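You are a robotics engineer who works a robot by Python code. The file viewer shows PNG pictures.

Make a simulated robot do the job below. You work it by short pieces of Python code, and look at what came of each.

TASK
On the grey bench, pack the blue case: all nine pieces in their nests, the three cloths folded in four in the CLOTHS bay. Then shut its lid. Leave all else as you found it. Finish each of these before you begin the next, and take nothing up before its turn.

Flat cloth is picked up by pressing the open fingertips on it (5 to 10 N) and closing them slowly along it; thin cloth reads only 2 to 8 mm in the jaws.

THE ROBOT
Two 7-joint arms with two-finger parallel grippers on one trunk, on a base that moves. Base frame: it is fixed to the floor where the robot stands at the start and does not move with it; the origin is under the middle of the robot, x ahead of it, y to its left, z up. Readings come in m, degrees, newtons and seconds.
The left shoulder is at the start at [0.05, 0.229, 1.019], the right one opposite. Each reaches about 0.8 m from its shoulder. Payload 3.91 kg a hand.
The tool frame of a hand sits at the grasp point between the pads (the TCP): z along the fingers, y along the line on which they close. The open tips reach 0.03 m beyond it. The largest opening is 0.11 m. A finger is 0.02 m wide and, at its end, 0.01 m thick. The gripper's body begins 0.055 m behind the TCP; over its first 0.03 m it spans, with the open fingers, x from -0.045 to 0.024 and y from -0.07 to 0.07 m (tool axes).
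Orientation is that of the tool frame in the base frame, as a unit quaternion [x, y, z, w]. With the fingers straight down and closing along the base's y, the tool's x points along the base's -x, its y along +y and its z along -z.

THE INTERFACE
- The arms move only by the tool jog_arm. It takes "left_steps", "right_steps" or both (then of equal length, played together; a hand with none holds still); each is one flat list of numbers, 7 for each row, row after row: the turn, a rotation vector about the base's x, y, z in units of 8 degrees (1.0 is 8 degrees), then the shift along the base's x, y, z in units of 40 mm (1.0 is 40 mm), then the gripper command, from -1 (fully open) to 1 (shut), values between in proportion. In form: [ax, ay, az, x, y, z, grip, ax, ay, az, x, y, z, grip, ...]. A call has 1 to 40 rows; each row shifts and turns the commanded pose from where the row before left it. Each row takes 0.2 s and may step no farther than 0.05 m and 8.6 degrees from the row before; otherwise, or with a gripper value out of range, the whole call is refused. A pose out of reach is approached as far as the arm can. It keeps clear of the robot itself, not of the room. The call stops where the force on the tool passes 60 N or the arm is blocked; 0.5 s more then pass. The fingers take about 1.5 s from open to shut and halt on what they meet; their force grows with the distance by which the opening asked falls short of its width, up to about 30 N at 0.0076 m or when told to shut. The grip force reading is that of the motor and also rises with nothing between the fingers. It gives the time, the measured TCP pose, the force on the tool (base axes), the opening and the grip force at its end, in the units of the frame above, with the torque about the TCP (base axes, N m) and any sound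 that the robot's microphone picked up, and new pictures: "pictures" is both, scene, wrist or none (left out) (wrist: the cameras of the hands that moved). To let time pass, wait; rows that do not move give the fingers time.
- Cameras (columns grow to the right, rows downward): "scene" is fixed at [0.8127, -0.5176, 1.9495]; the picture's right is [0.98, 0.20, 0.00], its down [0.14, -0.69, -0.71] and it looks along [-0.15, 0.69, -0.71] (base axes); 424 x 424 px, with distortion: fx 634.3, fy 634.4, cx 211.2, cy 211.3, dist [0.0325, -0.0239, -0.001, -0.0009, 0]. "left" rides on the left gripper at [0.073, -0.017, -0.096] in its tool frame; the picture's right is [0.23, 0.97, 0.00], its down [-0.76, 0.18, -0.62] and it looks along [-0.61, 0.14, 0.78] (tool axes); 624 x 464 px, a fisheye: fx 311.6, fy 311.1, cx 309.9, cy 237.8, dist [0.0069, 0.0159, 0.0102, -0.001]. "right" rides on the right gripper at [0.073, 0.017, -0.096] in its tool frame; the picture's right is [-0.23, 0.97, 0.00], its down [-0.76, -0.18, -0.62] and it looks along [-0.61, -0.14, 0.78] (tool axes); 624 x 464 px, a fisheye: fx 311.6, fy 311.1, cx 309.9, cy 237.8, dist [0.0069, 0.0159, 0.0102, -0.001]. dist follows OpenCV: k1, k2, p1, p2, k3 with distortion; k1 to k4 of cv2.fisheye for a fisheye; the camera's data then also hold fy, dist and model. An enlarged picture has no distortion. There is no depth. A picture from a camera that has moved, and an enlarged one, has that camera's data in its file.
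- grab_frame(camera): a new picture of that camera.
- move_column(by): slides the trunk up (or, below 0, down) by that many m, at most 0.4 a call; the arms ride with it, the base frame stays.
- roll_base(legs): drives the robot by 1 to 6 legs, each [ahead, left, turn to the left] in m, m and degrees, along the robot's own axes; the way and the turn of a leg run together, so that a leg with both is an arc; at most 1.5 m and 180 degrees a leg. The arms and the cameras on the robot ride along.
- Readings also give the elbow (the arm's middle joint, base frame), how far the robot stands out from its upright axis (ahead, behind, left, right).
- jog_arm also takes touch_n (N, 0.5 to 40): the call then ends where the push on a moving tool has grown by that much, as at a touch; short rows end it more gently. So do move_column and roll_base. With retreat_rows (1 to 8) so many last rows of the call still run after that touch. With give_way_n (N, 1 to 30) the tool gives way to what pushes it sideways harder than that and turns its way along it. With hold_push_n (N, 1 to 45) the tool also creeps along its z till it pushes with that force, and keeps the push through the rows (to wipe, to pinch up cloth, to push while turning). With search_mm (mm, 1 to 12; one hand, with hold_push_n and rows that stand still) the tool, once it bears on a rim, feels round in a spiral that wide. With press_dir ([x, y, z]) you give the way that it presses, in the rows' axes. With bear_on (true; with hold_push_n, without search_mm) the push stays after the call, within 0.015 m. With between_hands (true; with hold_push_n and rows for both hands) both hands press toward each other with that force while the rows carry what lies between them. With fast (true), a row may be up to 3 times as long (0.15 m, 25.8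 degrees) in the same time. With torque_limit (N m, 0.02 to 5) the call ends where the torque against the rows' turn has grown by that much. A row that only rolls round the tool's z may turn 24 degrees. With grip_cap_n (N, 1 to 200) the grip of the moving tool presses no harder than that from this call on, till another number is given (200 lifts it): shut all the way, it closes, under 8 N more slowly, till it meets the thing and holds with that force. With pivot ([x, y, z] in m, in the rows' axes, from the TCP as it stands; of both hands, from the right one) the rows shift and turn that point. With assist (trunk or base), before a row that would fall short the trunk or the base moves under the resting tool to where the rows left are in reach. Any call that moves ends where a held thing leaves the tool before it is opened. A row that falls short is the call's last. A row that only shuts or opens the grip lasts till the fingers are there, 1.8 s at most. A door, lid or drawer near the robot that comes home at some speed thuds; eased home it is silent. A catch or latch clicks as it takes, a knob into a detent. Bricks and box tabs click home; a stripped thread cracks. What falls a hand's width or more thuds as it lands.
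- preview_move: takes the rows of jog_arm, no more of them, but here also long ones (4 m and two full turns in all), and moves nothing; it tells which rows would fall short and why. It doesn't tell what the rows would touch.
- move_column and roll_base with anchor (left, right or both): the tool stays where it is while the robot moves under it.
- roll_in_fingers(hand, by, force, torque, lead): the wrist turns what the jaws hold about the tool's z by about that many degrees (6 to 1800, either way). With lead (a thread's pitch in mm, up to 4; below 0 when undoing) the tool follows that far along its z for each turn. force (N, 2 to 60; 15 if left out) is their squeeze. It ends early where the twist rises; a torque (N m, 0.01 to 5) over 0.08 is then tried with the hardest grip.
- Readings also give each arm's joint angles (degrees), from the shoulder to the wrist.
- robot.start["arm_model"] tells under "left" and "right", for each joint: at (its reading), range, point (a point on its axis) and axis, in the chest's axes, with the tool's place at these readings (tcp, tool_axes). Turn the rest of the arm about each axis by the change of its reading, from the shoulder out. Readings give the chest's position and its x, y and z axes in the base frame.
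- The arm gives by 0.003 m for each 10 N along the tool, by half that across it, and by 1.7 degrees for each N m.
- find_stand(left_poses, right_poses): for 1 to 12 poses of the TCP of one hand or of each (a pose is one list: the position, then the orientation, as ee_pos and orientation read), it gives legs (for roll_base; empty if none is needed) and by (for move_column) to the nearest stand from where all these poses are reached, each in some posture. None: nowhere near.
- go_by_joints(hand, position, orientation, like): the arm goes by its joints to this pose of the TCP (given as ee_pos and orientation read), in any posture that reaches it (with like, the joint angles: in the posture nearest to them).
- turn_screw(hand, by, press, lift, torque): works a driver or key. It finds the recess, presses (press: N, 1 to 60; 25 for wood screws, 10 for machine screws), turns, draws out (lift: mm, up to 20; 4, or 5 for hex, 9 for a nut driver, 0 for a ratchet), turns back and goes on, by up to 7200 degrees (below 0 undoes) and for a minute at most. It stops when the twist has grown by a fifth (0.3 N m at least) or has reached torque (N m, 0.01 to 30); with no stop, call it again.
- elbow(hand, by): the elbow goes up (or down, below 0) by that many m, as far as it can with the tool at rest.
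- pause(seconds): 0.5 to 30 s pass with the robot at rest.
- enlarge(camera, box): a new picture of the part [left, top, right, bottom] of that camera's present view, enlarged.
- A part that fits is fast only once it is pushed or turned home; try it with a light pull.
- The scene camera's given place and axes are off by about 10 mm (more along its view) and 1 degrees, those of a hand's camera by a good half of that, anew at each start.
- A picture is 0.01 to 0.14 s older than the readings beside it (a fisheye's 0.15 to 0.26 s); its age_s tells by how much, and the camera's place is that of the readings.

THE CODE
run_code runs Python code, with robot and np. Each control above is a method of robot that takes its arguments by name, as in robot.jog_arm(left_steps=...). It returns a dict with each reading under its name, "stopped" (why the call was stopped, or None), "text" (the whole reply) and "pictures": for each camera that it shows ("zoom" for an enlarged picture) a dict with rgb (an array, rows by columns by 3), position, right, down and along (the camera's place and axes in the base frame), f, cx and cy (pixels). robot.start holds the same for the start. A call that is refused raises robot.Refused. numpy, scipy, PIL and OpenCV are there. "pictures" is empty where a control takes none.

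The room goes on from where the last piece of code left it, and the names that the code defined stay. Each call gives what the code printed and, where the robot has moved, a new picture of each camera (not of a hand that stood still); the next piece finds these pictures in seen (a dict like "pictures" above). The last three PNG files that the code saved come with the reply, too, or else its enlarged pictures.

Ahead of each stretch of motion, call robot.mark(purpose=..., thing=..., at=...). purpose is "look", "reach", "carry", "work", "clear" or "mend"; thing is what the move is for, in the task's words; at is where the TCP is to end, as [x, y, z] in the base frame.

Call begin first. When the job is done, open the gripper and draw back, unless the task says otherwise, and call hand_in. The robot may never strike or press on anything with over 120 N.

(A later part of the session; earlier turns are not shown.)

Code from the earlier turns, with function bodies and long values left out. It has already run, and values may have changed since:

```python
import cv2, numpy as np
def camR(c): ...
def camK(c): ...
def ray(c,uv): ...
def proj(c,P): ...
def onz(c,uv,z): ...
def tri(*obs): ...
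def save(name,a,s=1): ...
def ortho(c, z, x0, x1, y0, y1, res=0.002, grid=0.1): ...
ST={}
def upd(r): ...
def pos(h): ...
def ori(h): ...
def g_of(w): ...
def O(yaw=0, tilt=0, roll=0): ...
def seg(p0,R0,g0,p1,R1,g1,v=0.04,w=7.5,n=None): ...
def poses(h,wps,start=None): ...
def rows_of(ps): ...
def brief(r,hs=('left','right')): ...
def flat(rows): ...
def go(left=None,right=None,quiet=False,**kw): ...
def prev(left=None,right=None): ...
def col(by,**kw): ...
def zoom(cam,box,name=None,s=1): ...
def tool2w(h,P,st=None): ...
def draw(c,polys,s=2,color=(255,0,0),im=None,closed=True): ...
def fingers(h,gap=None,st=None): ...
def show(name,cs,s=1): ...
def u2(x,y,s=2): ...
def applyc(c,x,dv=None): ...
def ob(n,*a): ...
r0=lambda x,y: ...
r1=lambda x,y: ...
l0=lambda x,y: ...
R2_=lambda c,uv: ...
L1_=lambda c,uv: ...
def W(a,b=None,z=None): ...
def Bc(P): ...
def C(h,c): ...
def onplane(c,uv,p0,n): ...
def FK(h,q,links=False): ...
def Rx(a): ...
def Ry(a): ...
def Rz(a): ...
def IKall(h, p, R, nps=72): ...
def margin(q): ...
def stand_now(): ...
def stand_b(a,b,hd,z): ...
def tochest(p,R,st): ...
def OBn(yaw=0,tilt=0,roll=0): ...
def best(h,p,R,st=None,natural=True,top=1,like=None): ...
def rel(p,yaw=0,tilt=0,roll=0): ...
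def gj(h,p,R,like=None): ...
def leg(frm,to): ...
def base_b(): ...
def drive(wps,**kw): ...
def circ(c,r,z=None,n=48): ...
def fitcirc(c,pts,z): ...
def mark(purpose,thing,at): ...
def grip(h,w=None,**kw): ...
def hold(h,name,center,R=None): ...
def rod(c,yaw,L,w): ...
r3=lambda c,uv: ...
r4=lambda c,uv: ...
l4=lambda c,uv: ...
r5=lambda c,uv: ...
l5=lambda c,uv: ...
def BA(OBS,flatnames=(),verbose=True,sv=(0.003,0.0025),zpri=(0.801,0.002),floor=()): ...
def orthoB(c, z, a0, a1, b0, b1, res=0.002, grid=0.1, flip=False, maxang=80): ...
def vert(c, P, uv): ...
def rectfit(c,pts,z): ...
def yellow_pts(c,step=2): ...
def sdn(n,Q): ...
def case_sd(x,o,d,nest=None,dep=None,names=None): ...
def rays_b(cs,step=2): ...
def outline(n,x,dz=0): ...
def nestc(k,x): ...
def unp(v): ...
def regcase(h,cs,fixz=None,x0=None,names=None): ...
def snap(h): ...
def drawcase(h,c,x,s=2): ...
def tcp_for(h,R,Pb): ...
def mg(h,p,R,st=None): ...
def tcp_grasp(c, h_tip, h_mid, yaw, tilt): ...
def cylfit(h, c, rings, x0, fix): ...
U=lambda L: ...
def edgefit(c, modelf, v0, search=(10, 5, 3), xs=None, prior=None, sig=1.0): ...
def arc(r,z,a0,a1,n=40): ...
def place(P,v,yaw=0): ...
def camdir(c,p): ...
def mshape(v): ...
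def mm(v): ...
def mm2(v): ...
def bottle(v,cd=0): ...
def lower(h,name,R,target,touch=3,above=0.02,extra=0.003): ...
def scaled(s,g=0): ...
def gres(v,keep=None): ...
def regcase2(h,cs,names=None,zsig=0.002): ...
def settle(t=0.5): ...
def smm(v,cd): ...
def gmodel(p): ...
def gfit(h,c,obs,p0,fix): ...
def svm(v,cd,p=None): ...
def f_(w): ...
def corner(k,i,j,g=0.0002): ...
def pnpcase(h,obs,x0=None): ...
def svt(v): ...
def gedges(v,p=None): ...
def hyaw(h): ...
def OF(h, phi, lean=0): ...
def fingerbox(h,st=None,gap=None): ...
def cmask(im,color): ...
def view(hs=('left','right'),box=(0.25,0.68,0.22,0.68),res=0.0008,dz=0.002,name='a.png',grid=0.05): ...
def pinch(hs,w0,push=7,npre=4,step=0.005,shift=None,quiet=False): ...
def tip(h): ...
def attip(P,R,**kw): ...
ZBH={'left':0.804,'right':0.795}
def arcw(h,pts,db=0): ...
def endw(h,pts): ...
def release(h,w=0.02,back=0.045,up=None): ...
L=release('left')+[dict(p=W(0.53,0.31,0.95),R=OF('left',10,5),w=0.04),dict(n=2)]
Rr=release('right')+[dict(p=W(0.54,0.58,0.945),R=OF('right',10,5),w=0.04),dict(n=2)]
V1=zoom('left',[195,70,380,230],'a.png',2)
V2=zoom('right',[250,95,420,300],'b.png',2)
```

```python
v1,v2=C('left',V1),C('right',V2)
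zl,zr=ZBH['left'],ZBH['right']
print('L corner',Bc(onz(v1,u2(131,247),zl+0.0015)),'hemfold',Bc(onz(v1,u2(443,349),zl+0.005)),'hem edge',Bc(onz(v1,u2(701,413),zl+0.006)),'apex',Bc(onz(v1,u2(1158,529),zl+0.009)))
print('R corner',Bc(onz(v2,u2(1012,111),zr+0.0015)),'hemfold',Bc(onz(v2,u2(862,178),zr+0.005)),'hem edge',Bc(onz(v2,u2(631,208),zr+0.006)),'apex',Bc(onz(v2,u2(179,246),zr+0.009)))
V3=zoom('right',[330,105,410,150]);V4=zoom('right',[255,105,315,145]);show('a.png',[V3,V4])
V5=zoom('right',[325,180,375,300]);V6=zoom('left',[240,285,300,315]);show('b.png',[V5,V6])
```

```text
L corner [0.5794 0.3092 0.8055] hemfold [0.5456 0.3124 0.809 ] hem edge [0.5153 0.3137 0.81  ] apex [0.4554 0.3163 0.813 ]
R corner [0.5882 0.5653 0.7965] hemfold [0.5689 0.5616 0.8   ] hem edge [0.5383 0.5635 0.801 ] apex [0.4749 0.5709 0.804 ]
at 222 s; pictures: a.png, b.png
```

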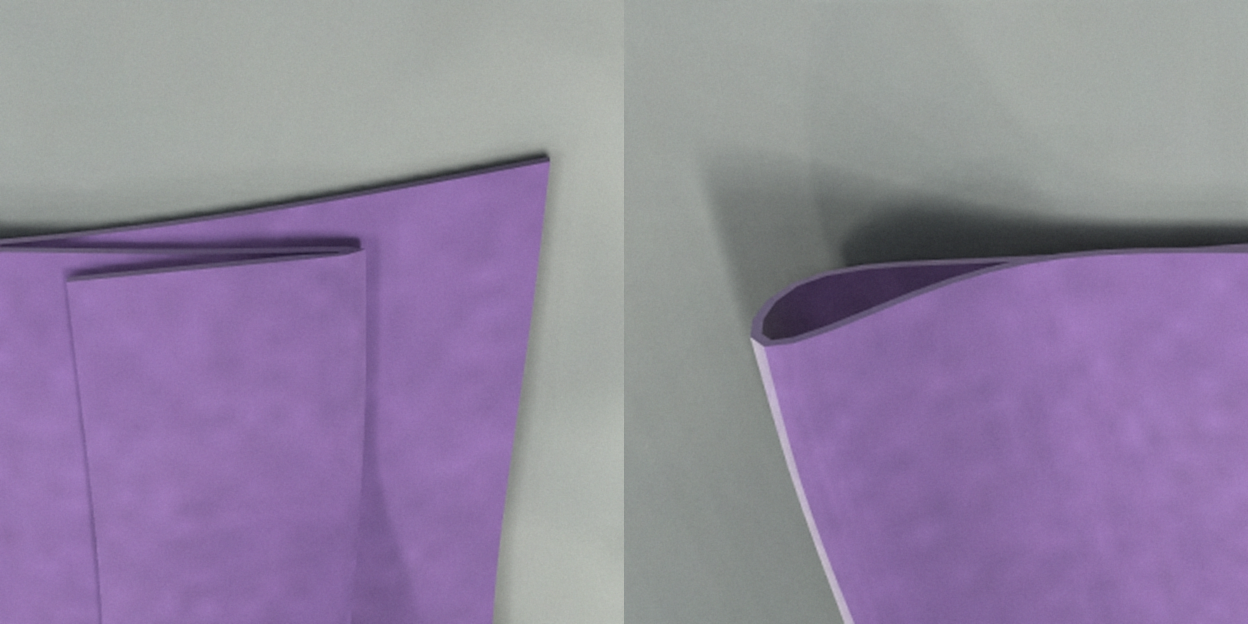

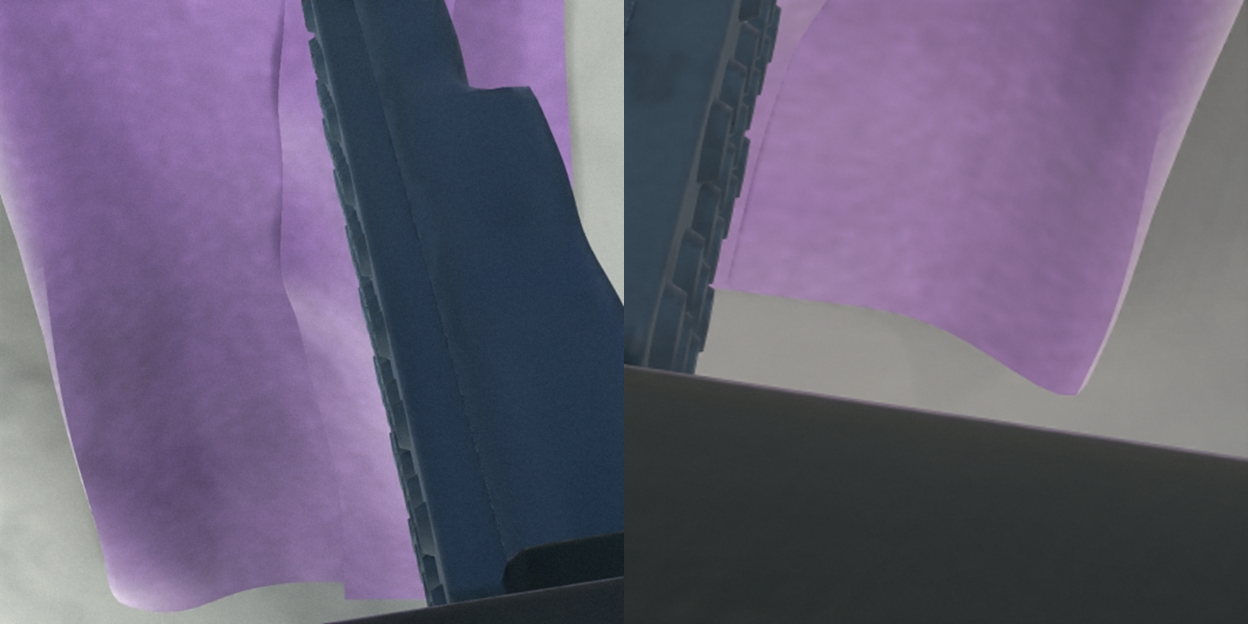

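```python
import inspect
ps=robot.grab_frame(camera='scene')['pictures']['scene']
pl=snap('left'); pr=snap('right')
show('s.png',[ps],2)
show('h.png',[pl,pr],1)
```

```text
at 222 s; pictures: s.png, h.png
```

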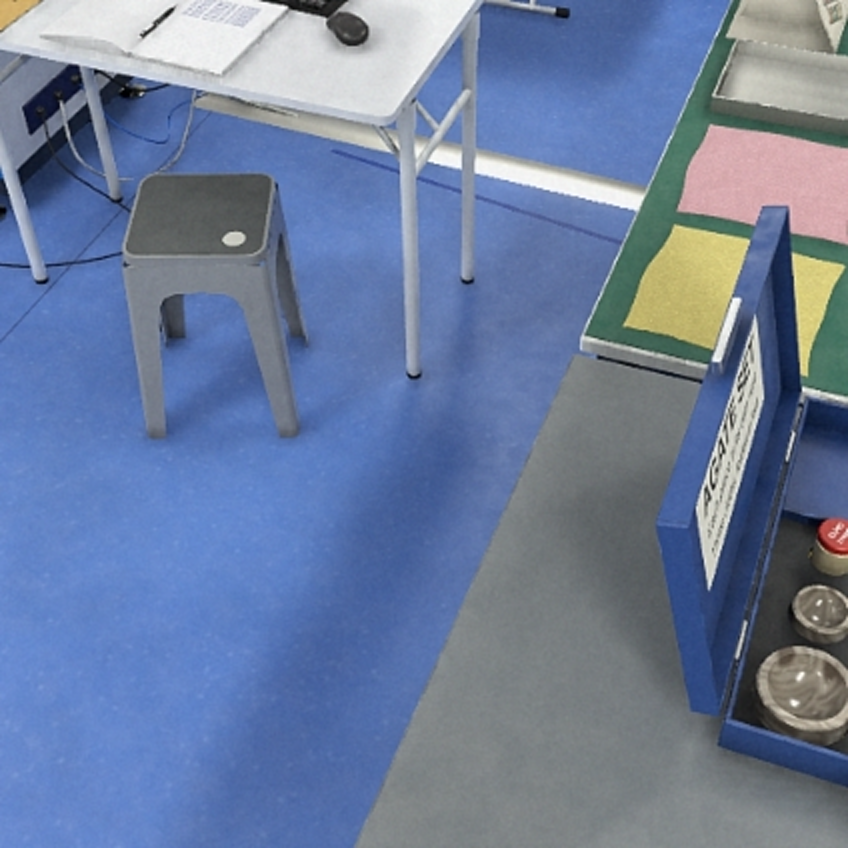

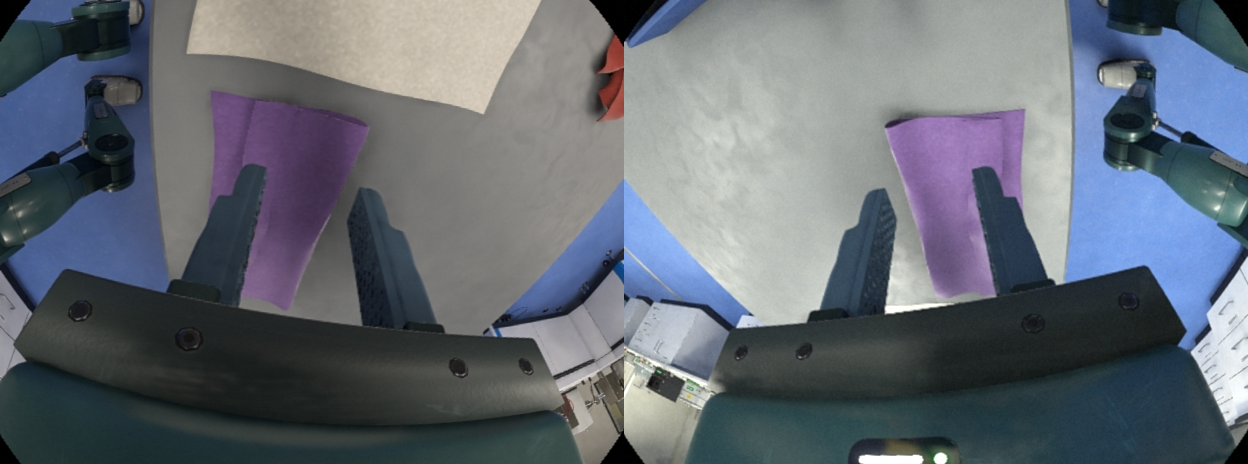

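```python
zl=zoom('left',[195,60,385,180],'zl.png',2)
zr=zoom('right',[245,70,415,180],'zr.png',2)
cs=view()
```

```text
at 222 s; pictures: zl.png, zr.png, a.png
```

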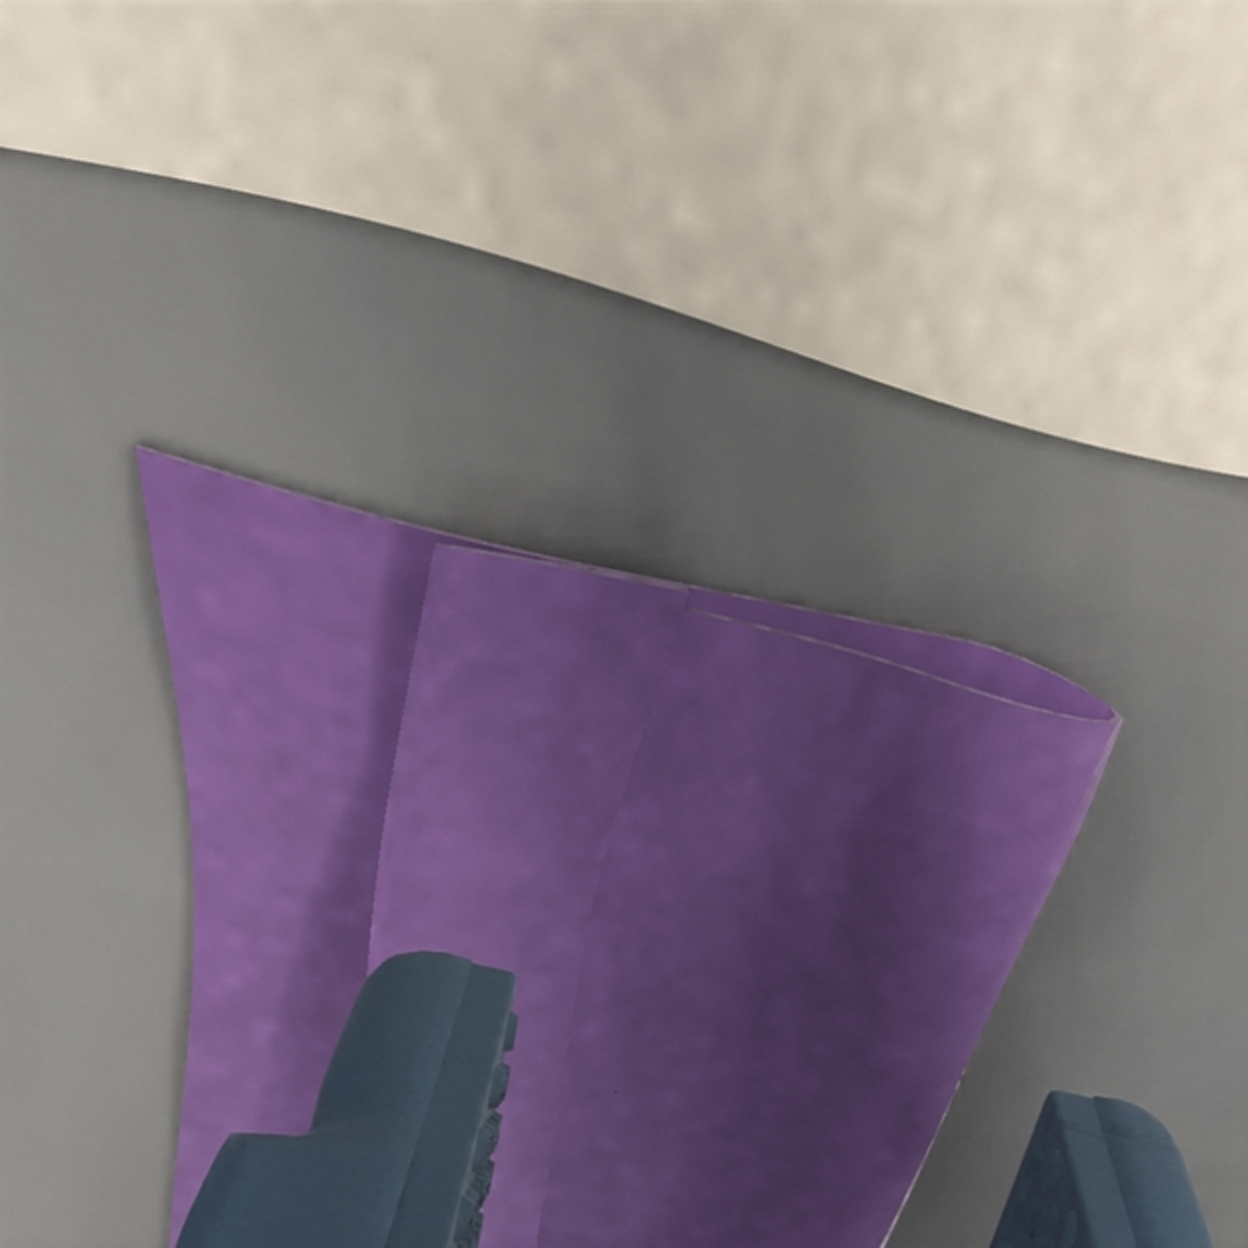

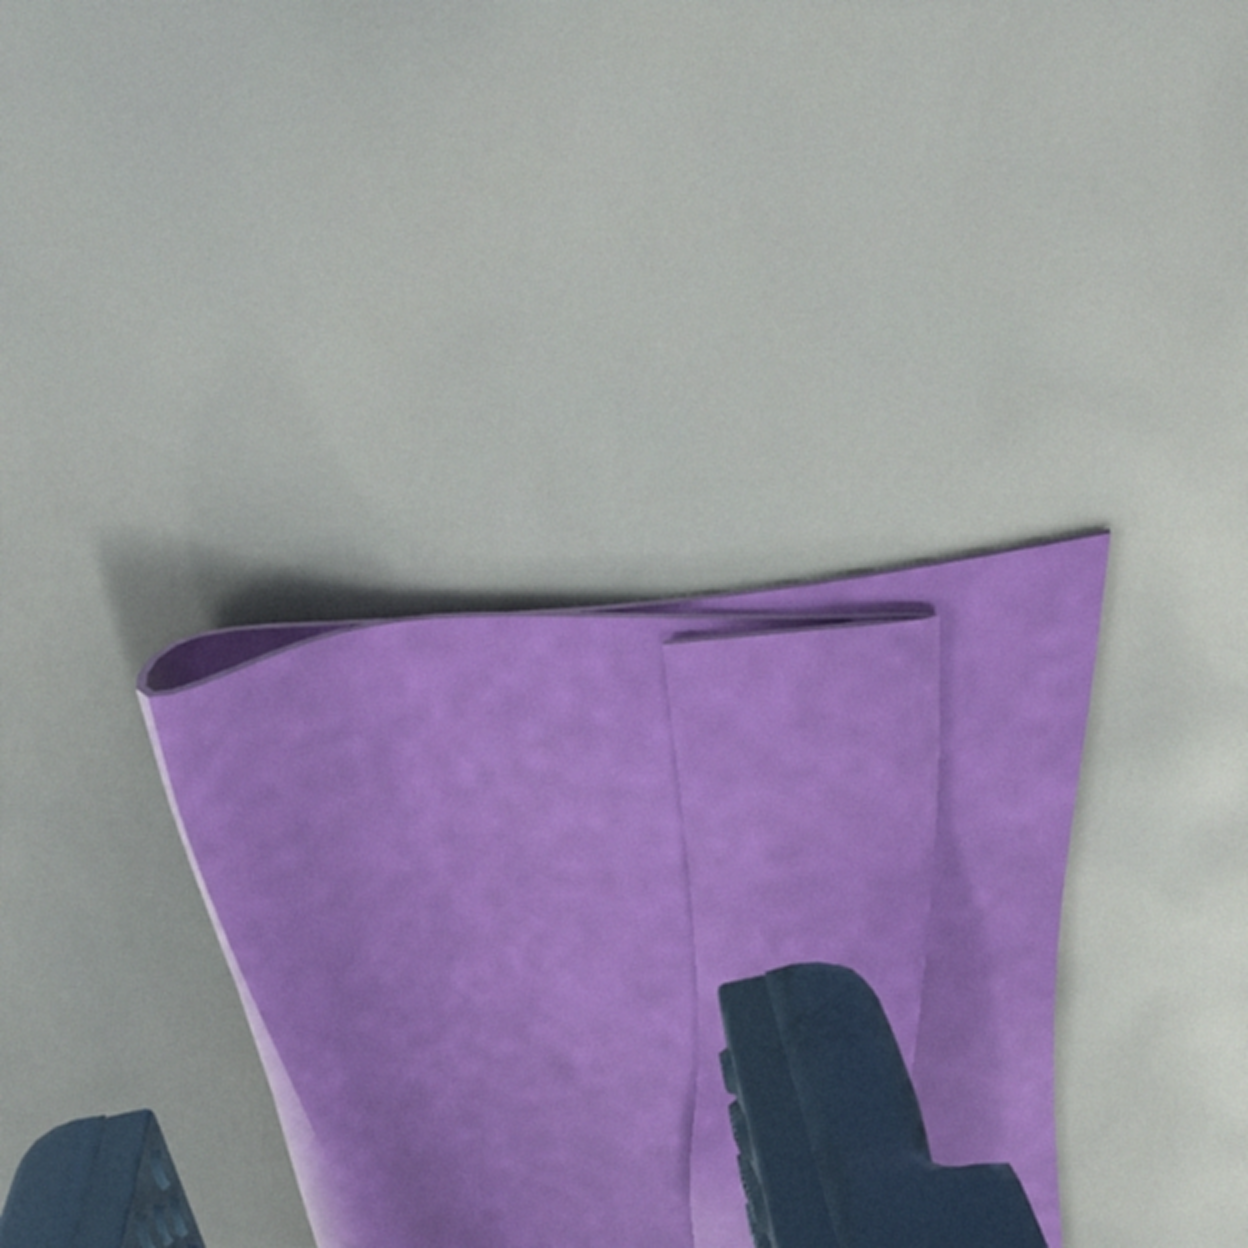

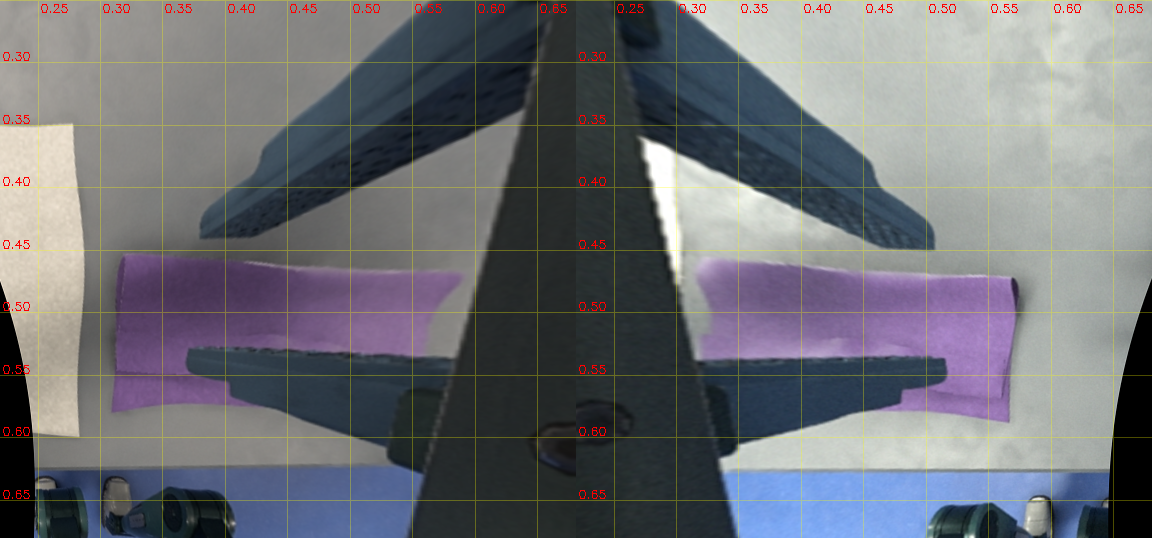

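```python
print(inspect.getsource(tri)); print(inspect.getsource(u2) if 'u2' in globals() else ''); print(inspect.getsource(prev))
for ph in [-45,-35,-25,0]:
    for ln in [0,10]:
        o=[]
        for h,b in [('left',0.335),('right',0.545)]:
            R=OF(h,ph,ln); P=Bc(attip([0.465,b,ZBH[h]+0.005],R)['p'])
            o.append(mg(h,P,R))
            P=Bc(attip([0.465,b,ZBH[h]+0.16],R)['p'])
            o.append(mg(h,P,R))
        print(ph,ln,o)
print(ST.keys())
for h,z,uv in [('left',zl,(1118/2,718/2)),('right',zr,(143/2,690/2))]:
    c=C(h,z); print(h,Bc(c['position']),[Bc(onz(c,uv,ZBH[h]+dz)).round(4) for dz in (0.002,0.01,0.02)])
```

```text
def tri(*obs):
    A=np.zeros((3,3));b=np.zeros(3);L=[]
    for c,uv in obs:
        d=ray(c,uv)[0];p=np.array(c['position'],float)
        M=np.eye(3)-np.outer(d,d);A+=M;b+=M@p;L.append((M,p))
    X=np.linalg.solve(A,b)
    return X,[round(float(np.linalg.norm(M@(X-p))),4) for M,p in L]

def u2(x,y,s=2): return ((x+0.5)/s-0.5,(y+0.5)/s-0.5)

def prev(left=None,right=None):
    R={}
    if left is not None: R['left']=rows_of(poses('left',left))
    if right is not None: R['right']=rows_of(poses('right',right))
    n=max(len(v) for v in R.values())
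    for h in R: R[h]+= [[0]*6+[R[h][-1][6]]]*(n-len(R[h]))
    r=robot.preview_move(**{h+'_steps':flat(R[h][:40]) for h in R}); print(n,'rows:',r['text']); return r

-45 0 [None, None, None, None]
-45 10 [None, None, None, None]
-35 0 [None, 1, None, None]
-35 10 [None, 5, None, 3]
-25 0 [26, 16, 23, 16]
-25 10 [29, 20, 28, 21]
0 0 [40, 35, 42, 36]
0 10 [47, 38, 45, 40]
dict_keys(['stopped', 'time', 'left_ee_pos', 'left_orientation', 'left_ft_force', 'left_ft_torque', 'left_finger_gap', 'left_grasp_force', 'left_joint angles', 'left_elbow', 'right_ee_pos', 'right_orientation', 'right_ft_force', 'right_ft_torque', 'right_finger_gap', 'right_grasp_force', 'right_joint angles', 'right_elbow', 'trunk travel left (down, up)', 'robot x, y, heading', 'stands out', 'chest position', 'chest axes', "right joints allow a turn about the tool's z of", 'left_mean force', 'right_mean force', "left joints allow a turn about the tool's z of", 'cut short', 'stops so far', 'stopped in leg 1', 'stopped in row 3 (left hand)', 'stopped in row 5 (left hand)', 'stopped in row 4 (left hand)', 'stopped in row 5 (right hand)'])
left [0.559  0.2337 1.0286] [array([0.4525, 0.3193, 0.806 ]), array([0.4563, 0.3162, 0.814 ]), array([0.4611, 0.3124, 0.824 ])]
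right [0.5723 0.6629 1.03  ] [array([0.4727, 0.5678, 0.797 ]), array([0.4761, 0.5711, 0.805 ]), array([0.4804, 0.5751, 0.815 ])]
at 222 s; pictures: none, as the robot has not moved
```

```python
mark('mend','purple cloth',W(0.465,0.44,0.87))
r=go(left=[attip([0.462,0.342,ZBH['left']+0.04],OF('left',-20,5),w=0.045,v=0.025),dict(n=2)],right=[attip([0.475,0.543,ZBH['right']+0.04],OF('right',-20,5),w=0.045,v=0.025),dict(n=2)])
pl=snap('left');pr=snap('right')
zs={}
for h,p,P in [('left',pl,(0.48,0.315,0.81)),('right',pr,(0.495,0.568,0.80))]:
    uv=proj(C(h,p),W(np.array([P])))[0]; print(uv)
    zs[h]=zoom(h,[uv[0]-100,uv[1]-100,uv[0]+100,uv[1]+100],'z'+h+'.png',2)
```

```text
t 223.9 stopped: None
  left p [1.036, -0.2151, 0.8709] q [-0.629, 0.756, -0.106, 0.147] F [0.2, 0.1, 0.5] T [-0.01, 0.05, 0.02] gap 0.0446 gf 0.0 
     j [78.0, 18.4, -84.4, 55.7, 95.9, -98.0, -52.7] elb [1.1849, -0.4272, 1.0779]
  right p [1.0825, -0.0145, 0.8628] q [0.746, 0.641, 0.077, 0.161] F [0.5, -0.4, -0.2] T [0.05, 0.05, 0.01] gap 0.0446 gf 0.1 
     j [71.3, 12.2, -72.4, 55.6, 84.3, -102.3, -49.2] elb [1.29, 0.147, 1.0471]
  | left joints allow a turn about the tool's z of: [120.0, -220.0]
  | right joints allow a turn about the tool's z of: [220.0, -120.0]
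  | stops so far: 1
[311.1846 109.6234]
[313.4957 113.4288]
at 224 s; pictures: scene, right, left, zleft.png, zright.png
```

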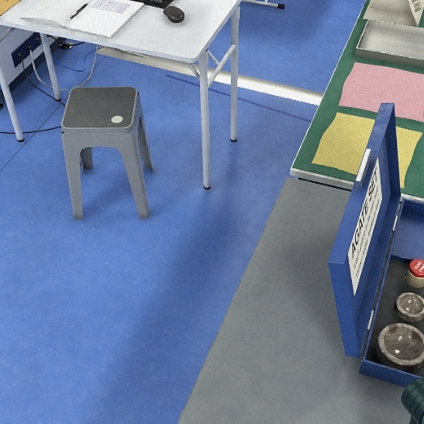

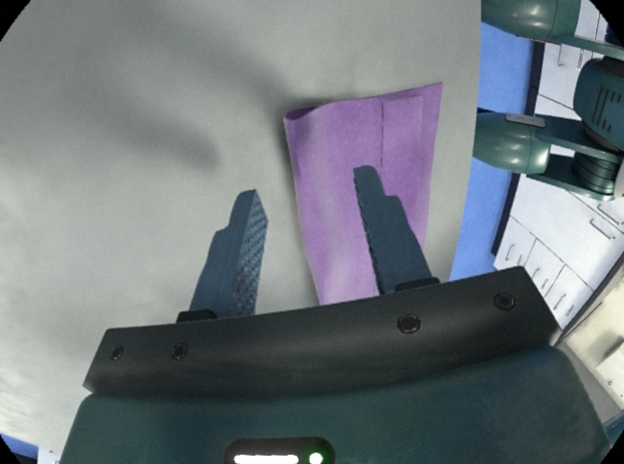

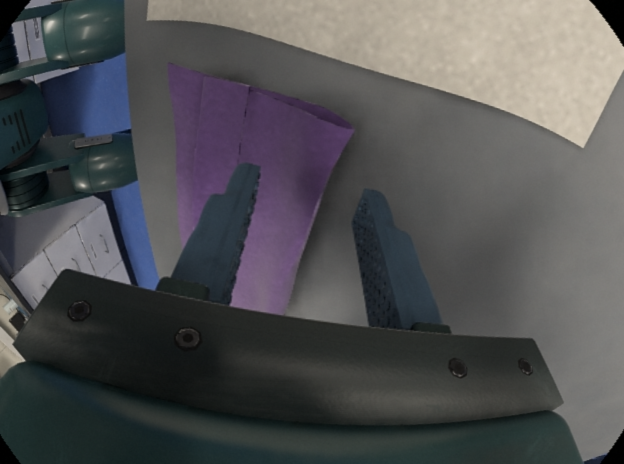

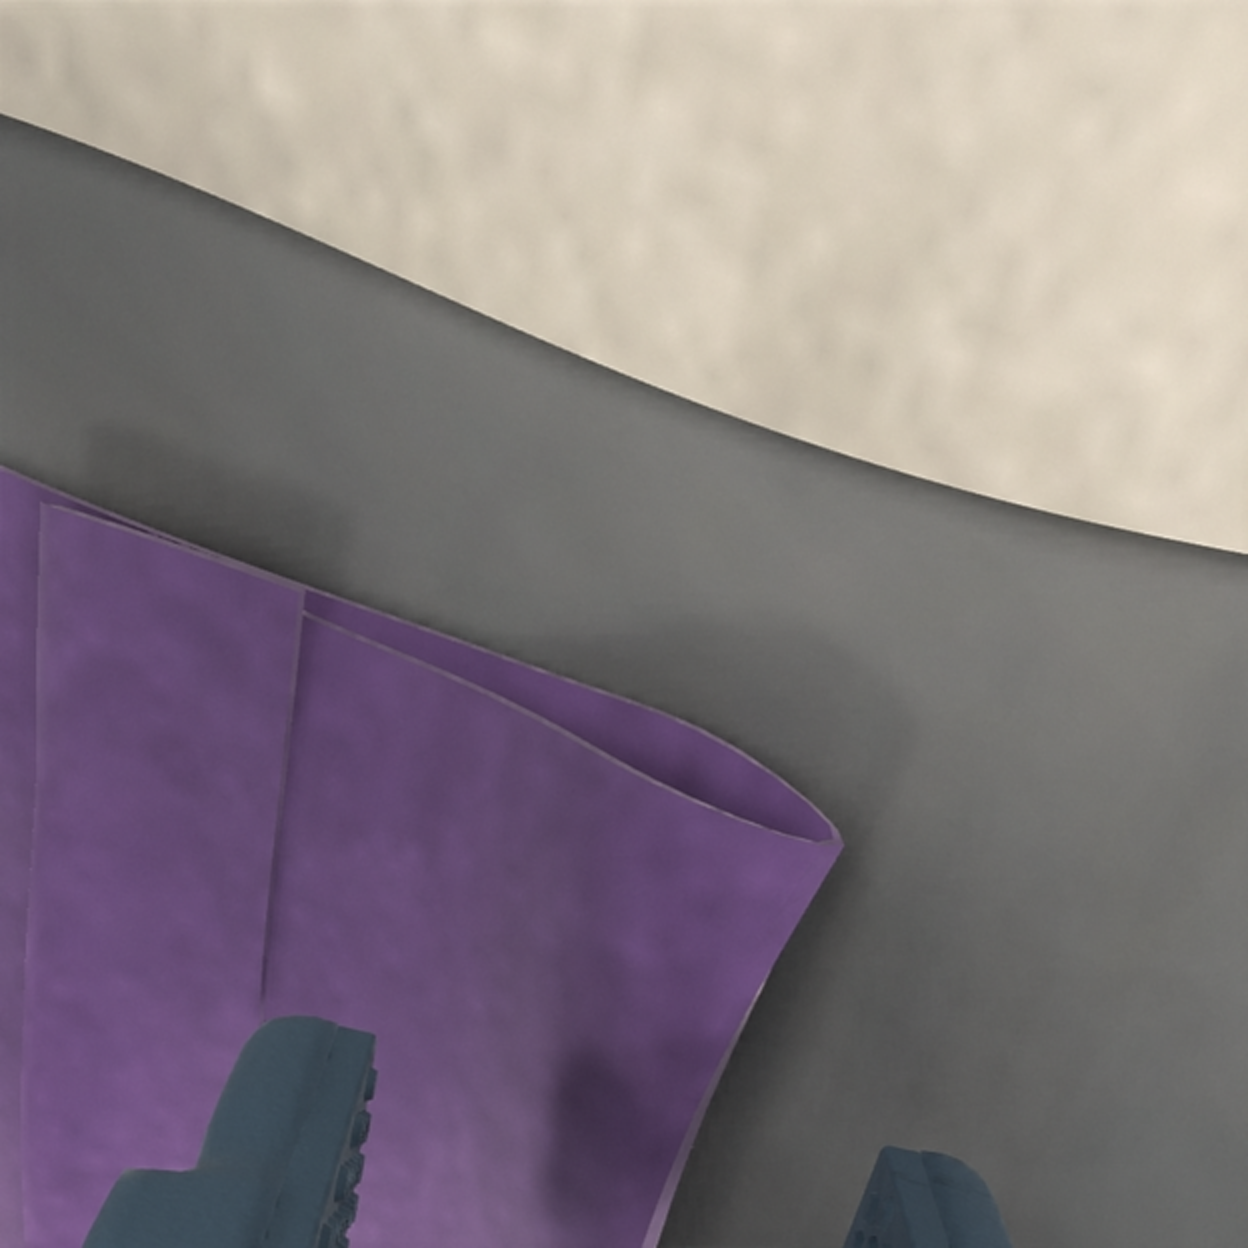

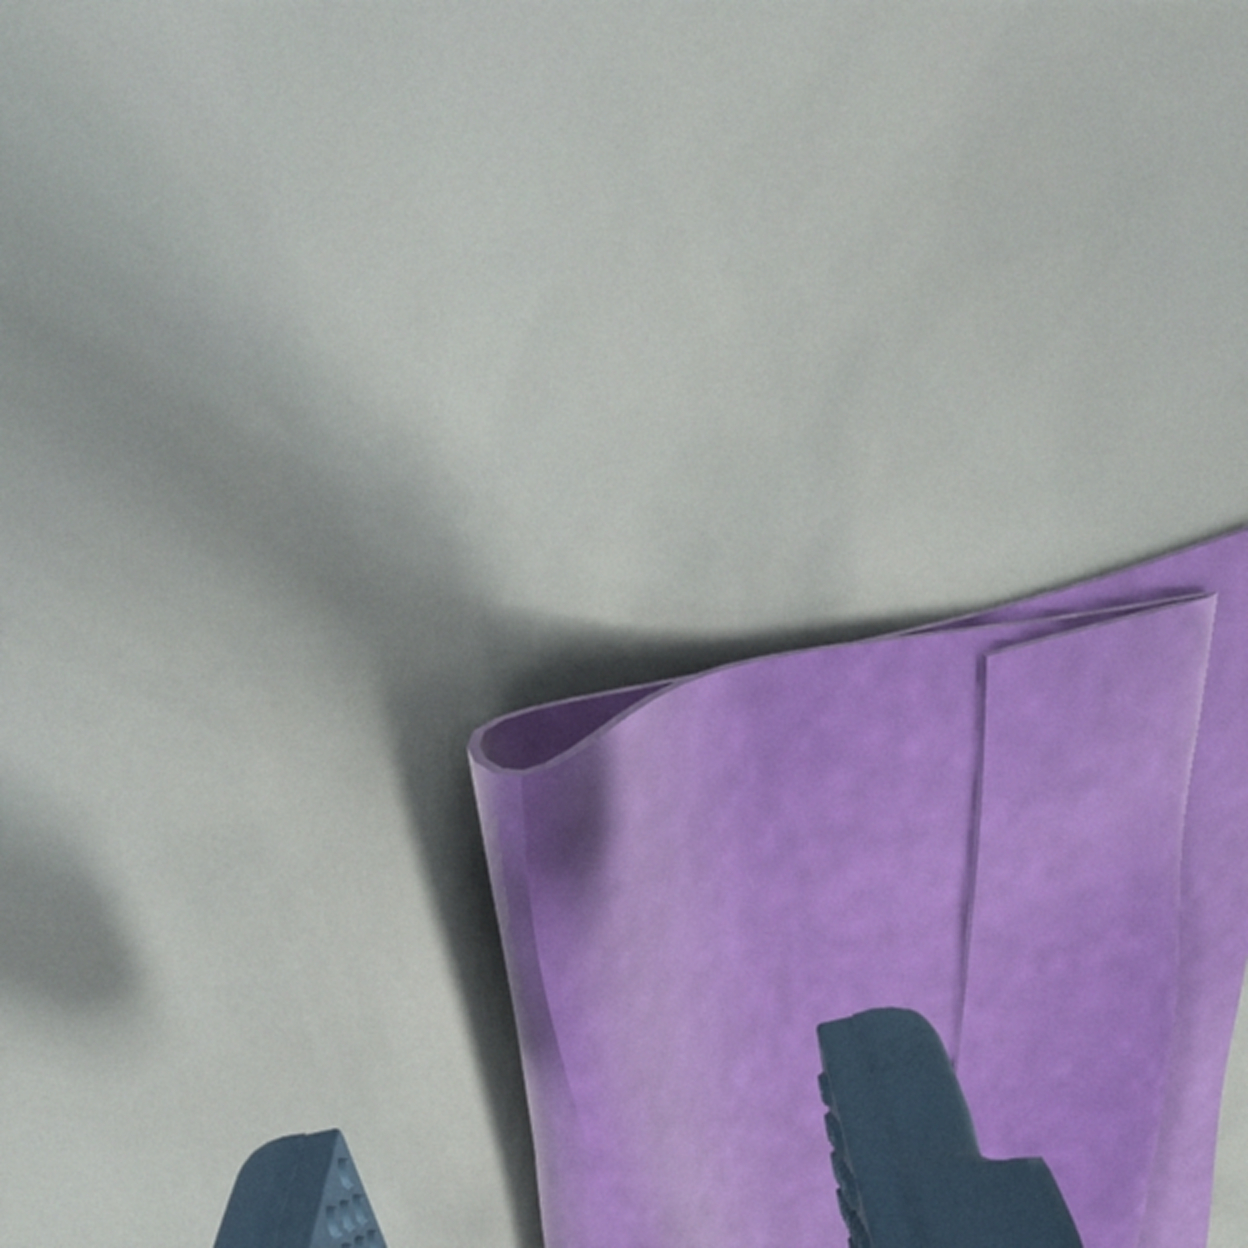

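```python
for h,z0,pts in [('left',zl,[((1118,718),(841,842),'apex'),((688,590),(304,590),'hem edge'),((437,545),(42,504),'hemfold')]),
                 ('right',zr,[((140,690),(471,752),'apex'),((665,643),(987,656),'hem edge'),((935,612),(1215,596),'hemfold')])]:
    for a,b,n in pts:
        X,e=tri((C(h,z0),u2(*a)),(C(h,zs[h]),u2(*b))); print(h,n,Bc(X).round(4),'dz',round(X[2]-ZBH[h],4),e)
```

```text
left apex [0.4561 0.3164 0.8132] dz 0.0092 [0.0001, 0.0001]
left hem edge [0.5152 0.3118 0.8103] dz 0.0063 [0.0001, 0.0001]
left hemfold [0.5455 0.3123 0.8101] dz 0.0061 [0.0002, 0.0002]
right apex [0.4773 0.5735 0.8084] dz 0.0134 [0.0009, 0.0009]
right hem edge [0.5382 0.5628 0.7997] dz 0.0047 [0.0004, 0.0004]
right hemfold [0.5689 0.5599 0.7982] dz 0.0032 [0.0006, 0.0006]
at 224 s; pictures: none, as the robot has not moved
```

```python
EA=W(1,0,0)-W(0,0,0); EB=W(0,1,0)-W(0,0,0); EZ=np.array([0,0,1.])
mark('mend','purple cloth',W(0.472,0.44,0.835))
r=go(left=[attip([0.464,0.342,ZBH['left']+0.02],OF('left',-5,0),w=0.034,n=3),attip([0.464,0.342,ZBH['left']+0.008],OF('left',-5,0),n=2)],
     right=[attip([0.480,0.543,ZBH['right']+0.02],OF('right',-5,0),w=0.034,n=3),attip([0.480,0.543,ZBH['right']+0.008],OF('right',-5,0),n=2)],quiet=True)
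r=pinch(('left','right'),0.034,push=6,npre=3,shift={'left':EA*0.015,'right':EA*0.015})
print(tip('left'),tip('right'))
for h in ('left','right'):
    p=snap(h); uv=proj(C(h,p),np.array([pos(h)+0.025*ori(h).apply([0,0,1])]))[0]
    zs[h]=zoom(h,[uv[0]-100,uv[1]-110,uv[0]+100,uv[1]+90],'z'+h+'.png',1)
```

```text
t 227.8 stopped: None
  left p [1.0598, -0.2157, 0.8363] q [-0.643, 0.765, -0.031, 0.026] F [-0.8, 0.4, 6.0] T [-0.07, 0.08, 0.0] gap 0.0029 gf 12.9 
     j [76.7, 26.4, -90.2, 79.2, 83.1, -84.6, -36.6] elb [1.193, -0.4702, 1.0721]
  right p [1.1107, -0.0212, 0.8275] q [0.765, 0.642, 0.03, 0.031] F [-1.0, -0.1, 5.8] T [0.03, 0.05, 0.01] gap 0.0029 gf 9.7 
     j [67.4, 20.2, -78.3, 79.0, 72.6, -92.3, -33.3] elb [1.3142, 0.1852, 1.027]
  | left joints allow a turn about the tool's z of: [130.0, -210.0]
  | right joints allow a turn about the tool's z of: [220.0, -140.0]
  | stops so far: 1
[0.4784 0.3427 0.8064] [0.4956 0.5432 0.7976]
at 228 s; pictures: scene, right, left, zleft.png, zright.png
```

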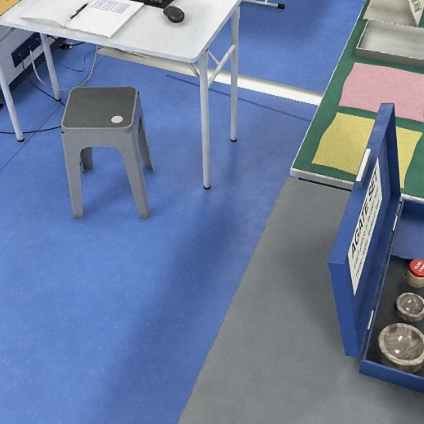

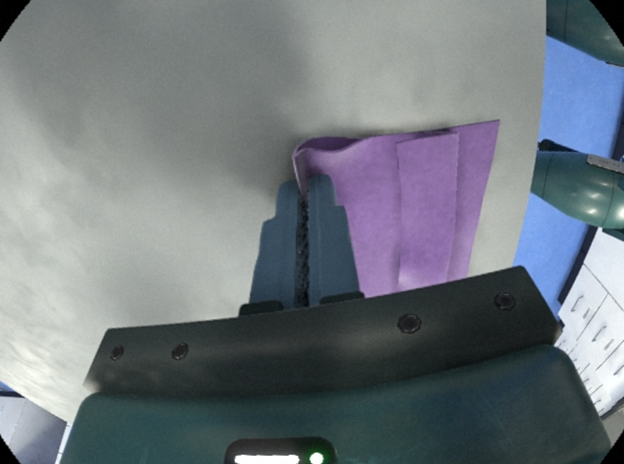

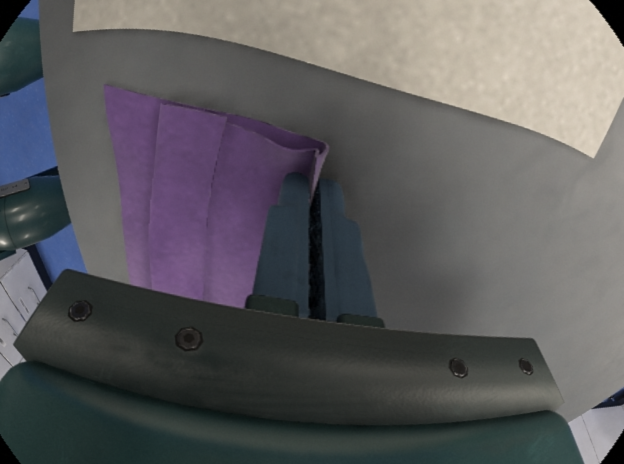

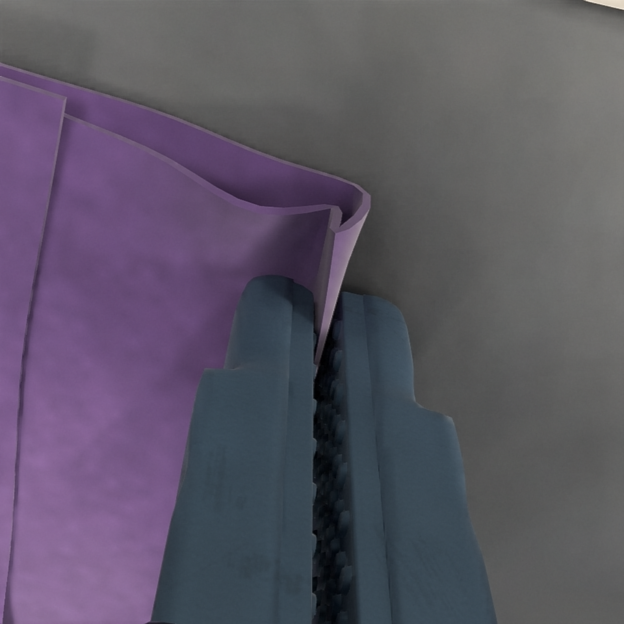

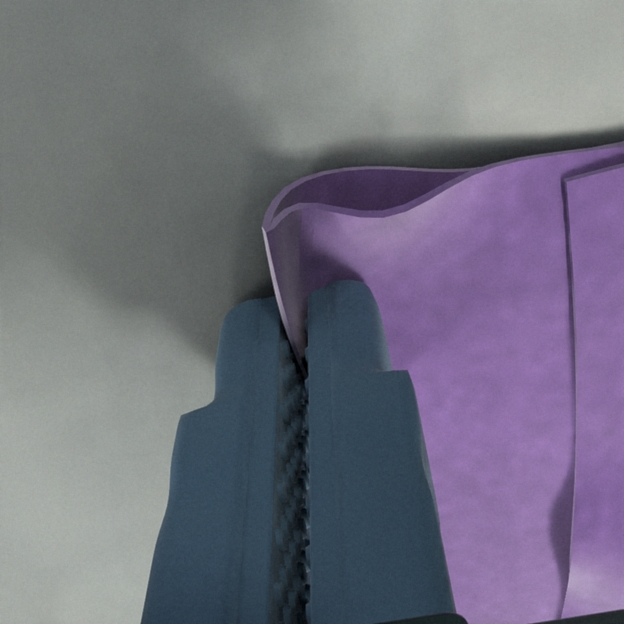

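```python
mark('mend','purple cloth',W(0.50,0.44,0.975))
r=go(left=[attip([0.50,0.3427,ZBH['left']+0.145],OF('left',0,0),v=0.02),dict(n=3)],
     right=[attip([0.507,0.544,ZBH['right']+0.145],OF('right',0,0),v=0.02),dict(n=3)])
def zt(hs=('left','right'),r=100,dv=0,s=1,off=0.025):
    for h in hs:
        p=snap(h); uv=proj(C(h,p),np.array([pos(h)+off*ori(h).apply([0,0,1])]))[0]
        zs[h]=zoom(h,[uv[0]-r,max(uv[1]-r+dv,0),uv[0]+r,uv[1]+r+dv],'z'+h+'.png',s)
zt(r=130,dv=-20)
```

```text
t 230.1 stopped: None
  left p [1.0847, -0.2204, 0.9761] q [-0.643, 0.766, -0.003, 0.002] F [0.5, 0.3, 0.1] T [-0.01, 0.05, 0.0] gap 0.0027 gf 13.0 
     j [89.0, 32.1, -83.5, 94.1, 90.0, -96.2, -27.7] elb [1.1931, -0.498, 1.135]
  right p [1.125, -0.0223, 0.9666] q [0.765, 0.644, 0.0, 0.001] F [0.3, -0.3, -0.3] T [0.0, 0.05, 0.0] gap 0.0025 gf 9.3 
     j [81.1, 24.5, -74.7, 92.3, 82.3, -101.8, -24.5] elb [1.3069, 0.21, 1.098]
  | left joints allow a turn about the tool's z of: [140.0, -200.0]
  | right joints allow a turn about the tool's z of: [200.0, -140.0]
  | stops so far: 1
at 232 s; pictures: scene, right, left, zleft.png, zright.png
```

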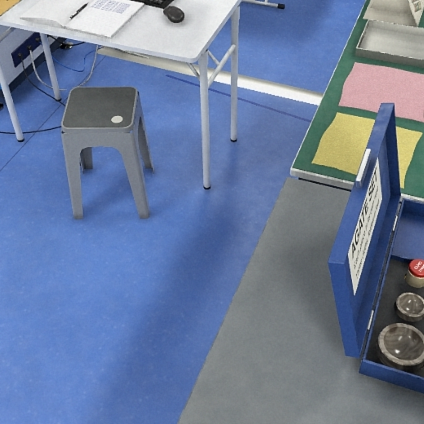

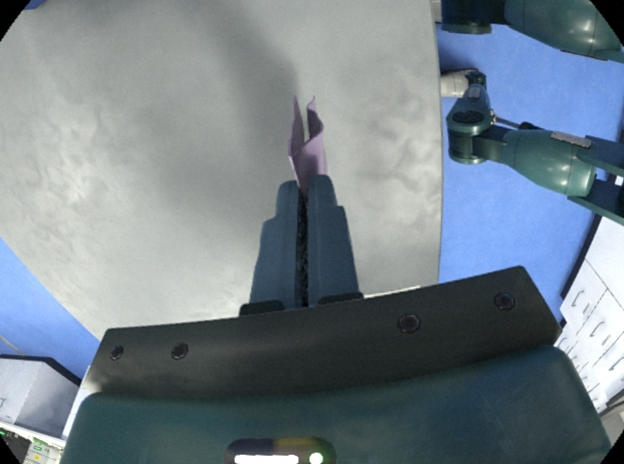

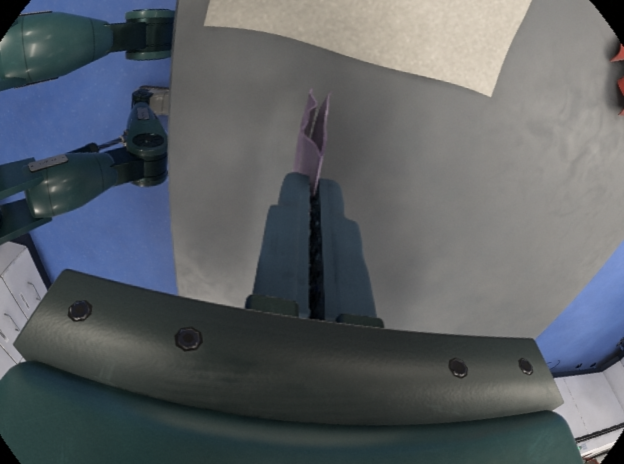

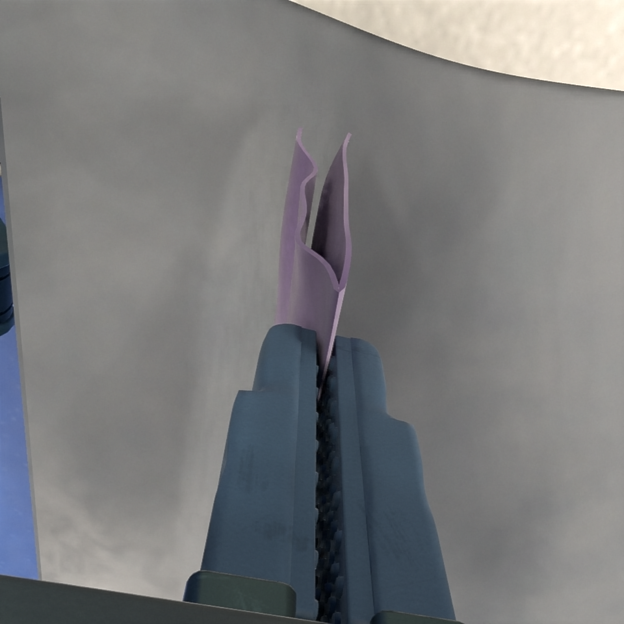

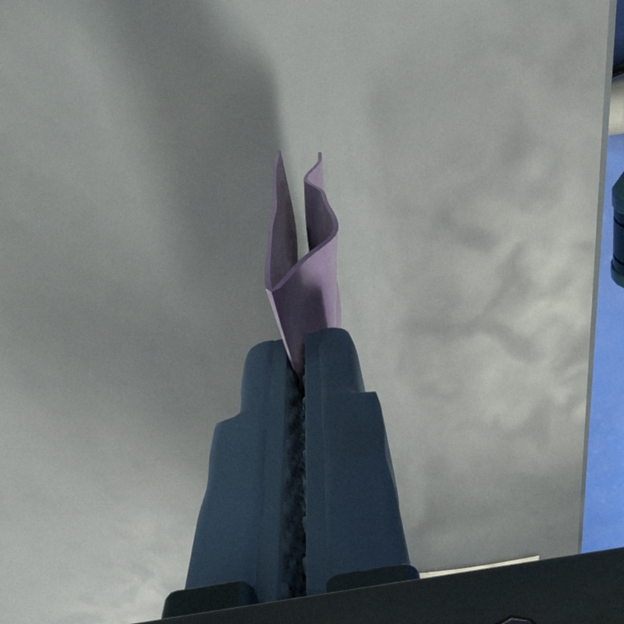

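```python
mark('work','purple cloth',W(0.585,0.44,0.835))
path=[(0.46,0.14,0,2),(0.435,0.128,0,2),(0.445,0.112,5,2),(0.47,0.09,12,2),(0.495,0.066,20,2),(0.52,0.043,28,2),(0.545,0.023,35,2),(0.565,0.011,40,2)]
L=endw('left',[(a,0.3427,dz,ph,n) for a,dz,ph,n in path]); Rr=endw('right',[(a+0.007,0.544,dz,ph,n) for a,dz,ph,n in path])
r=go(left=L+[dict(n=1)],right=Rr+[dict(n=1)])
zt(r=150,dv=0)
```

```text
t 236.6 stopped: None
  left p [1.1665, -0.2345, 0.8377] q [-0.608, 0.716, 0.263, -0.22] F [0.4, 0.5, 0.7] T [-0.05, -0.07, 0.03] gap 0.0025 gf 12.4 
     j [68.8, 40.5, -104.2, 130.1, 19.1, -85.5, 10.4] elb [1.229, -0.5439, 1.0449]
  right p [1.2081, -0.0375, 0.8289] q [0.72, 0.605, -0.22, -0.259] F [-0.3, -0.3, 0.5] T [0.0, -0.07, 0.0] gap 0.0025 gf 8.6 
     j [61.7, 32.5, -98.4, 126.2, 17.2, -90.8, 7.6] elb [1.3619, 0.2391, 1.0069]
  | left joints allow a turn about the tool's z of: [220.0, -230.0]
  | right joints allow a turn about the tool's z of: [230.0, -230.0]
  | stops so far: 1
at 237 s; pictures: scene, right, left, zleft.png, zright.png
```

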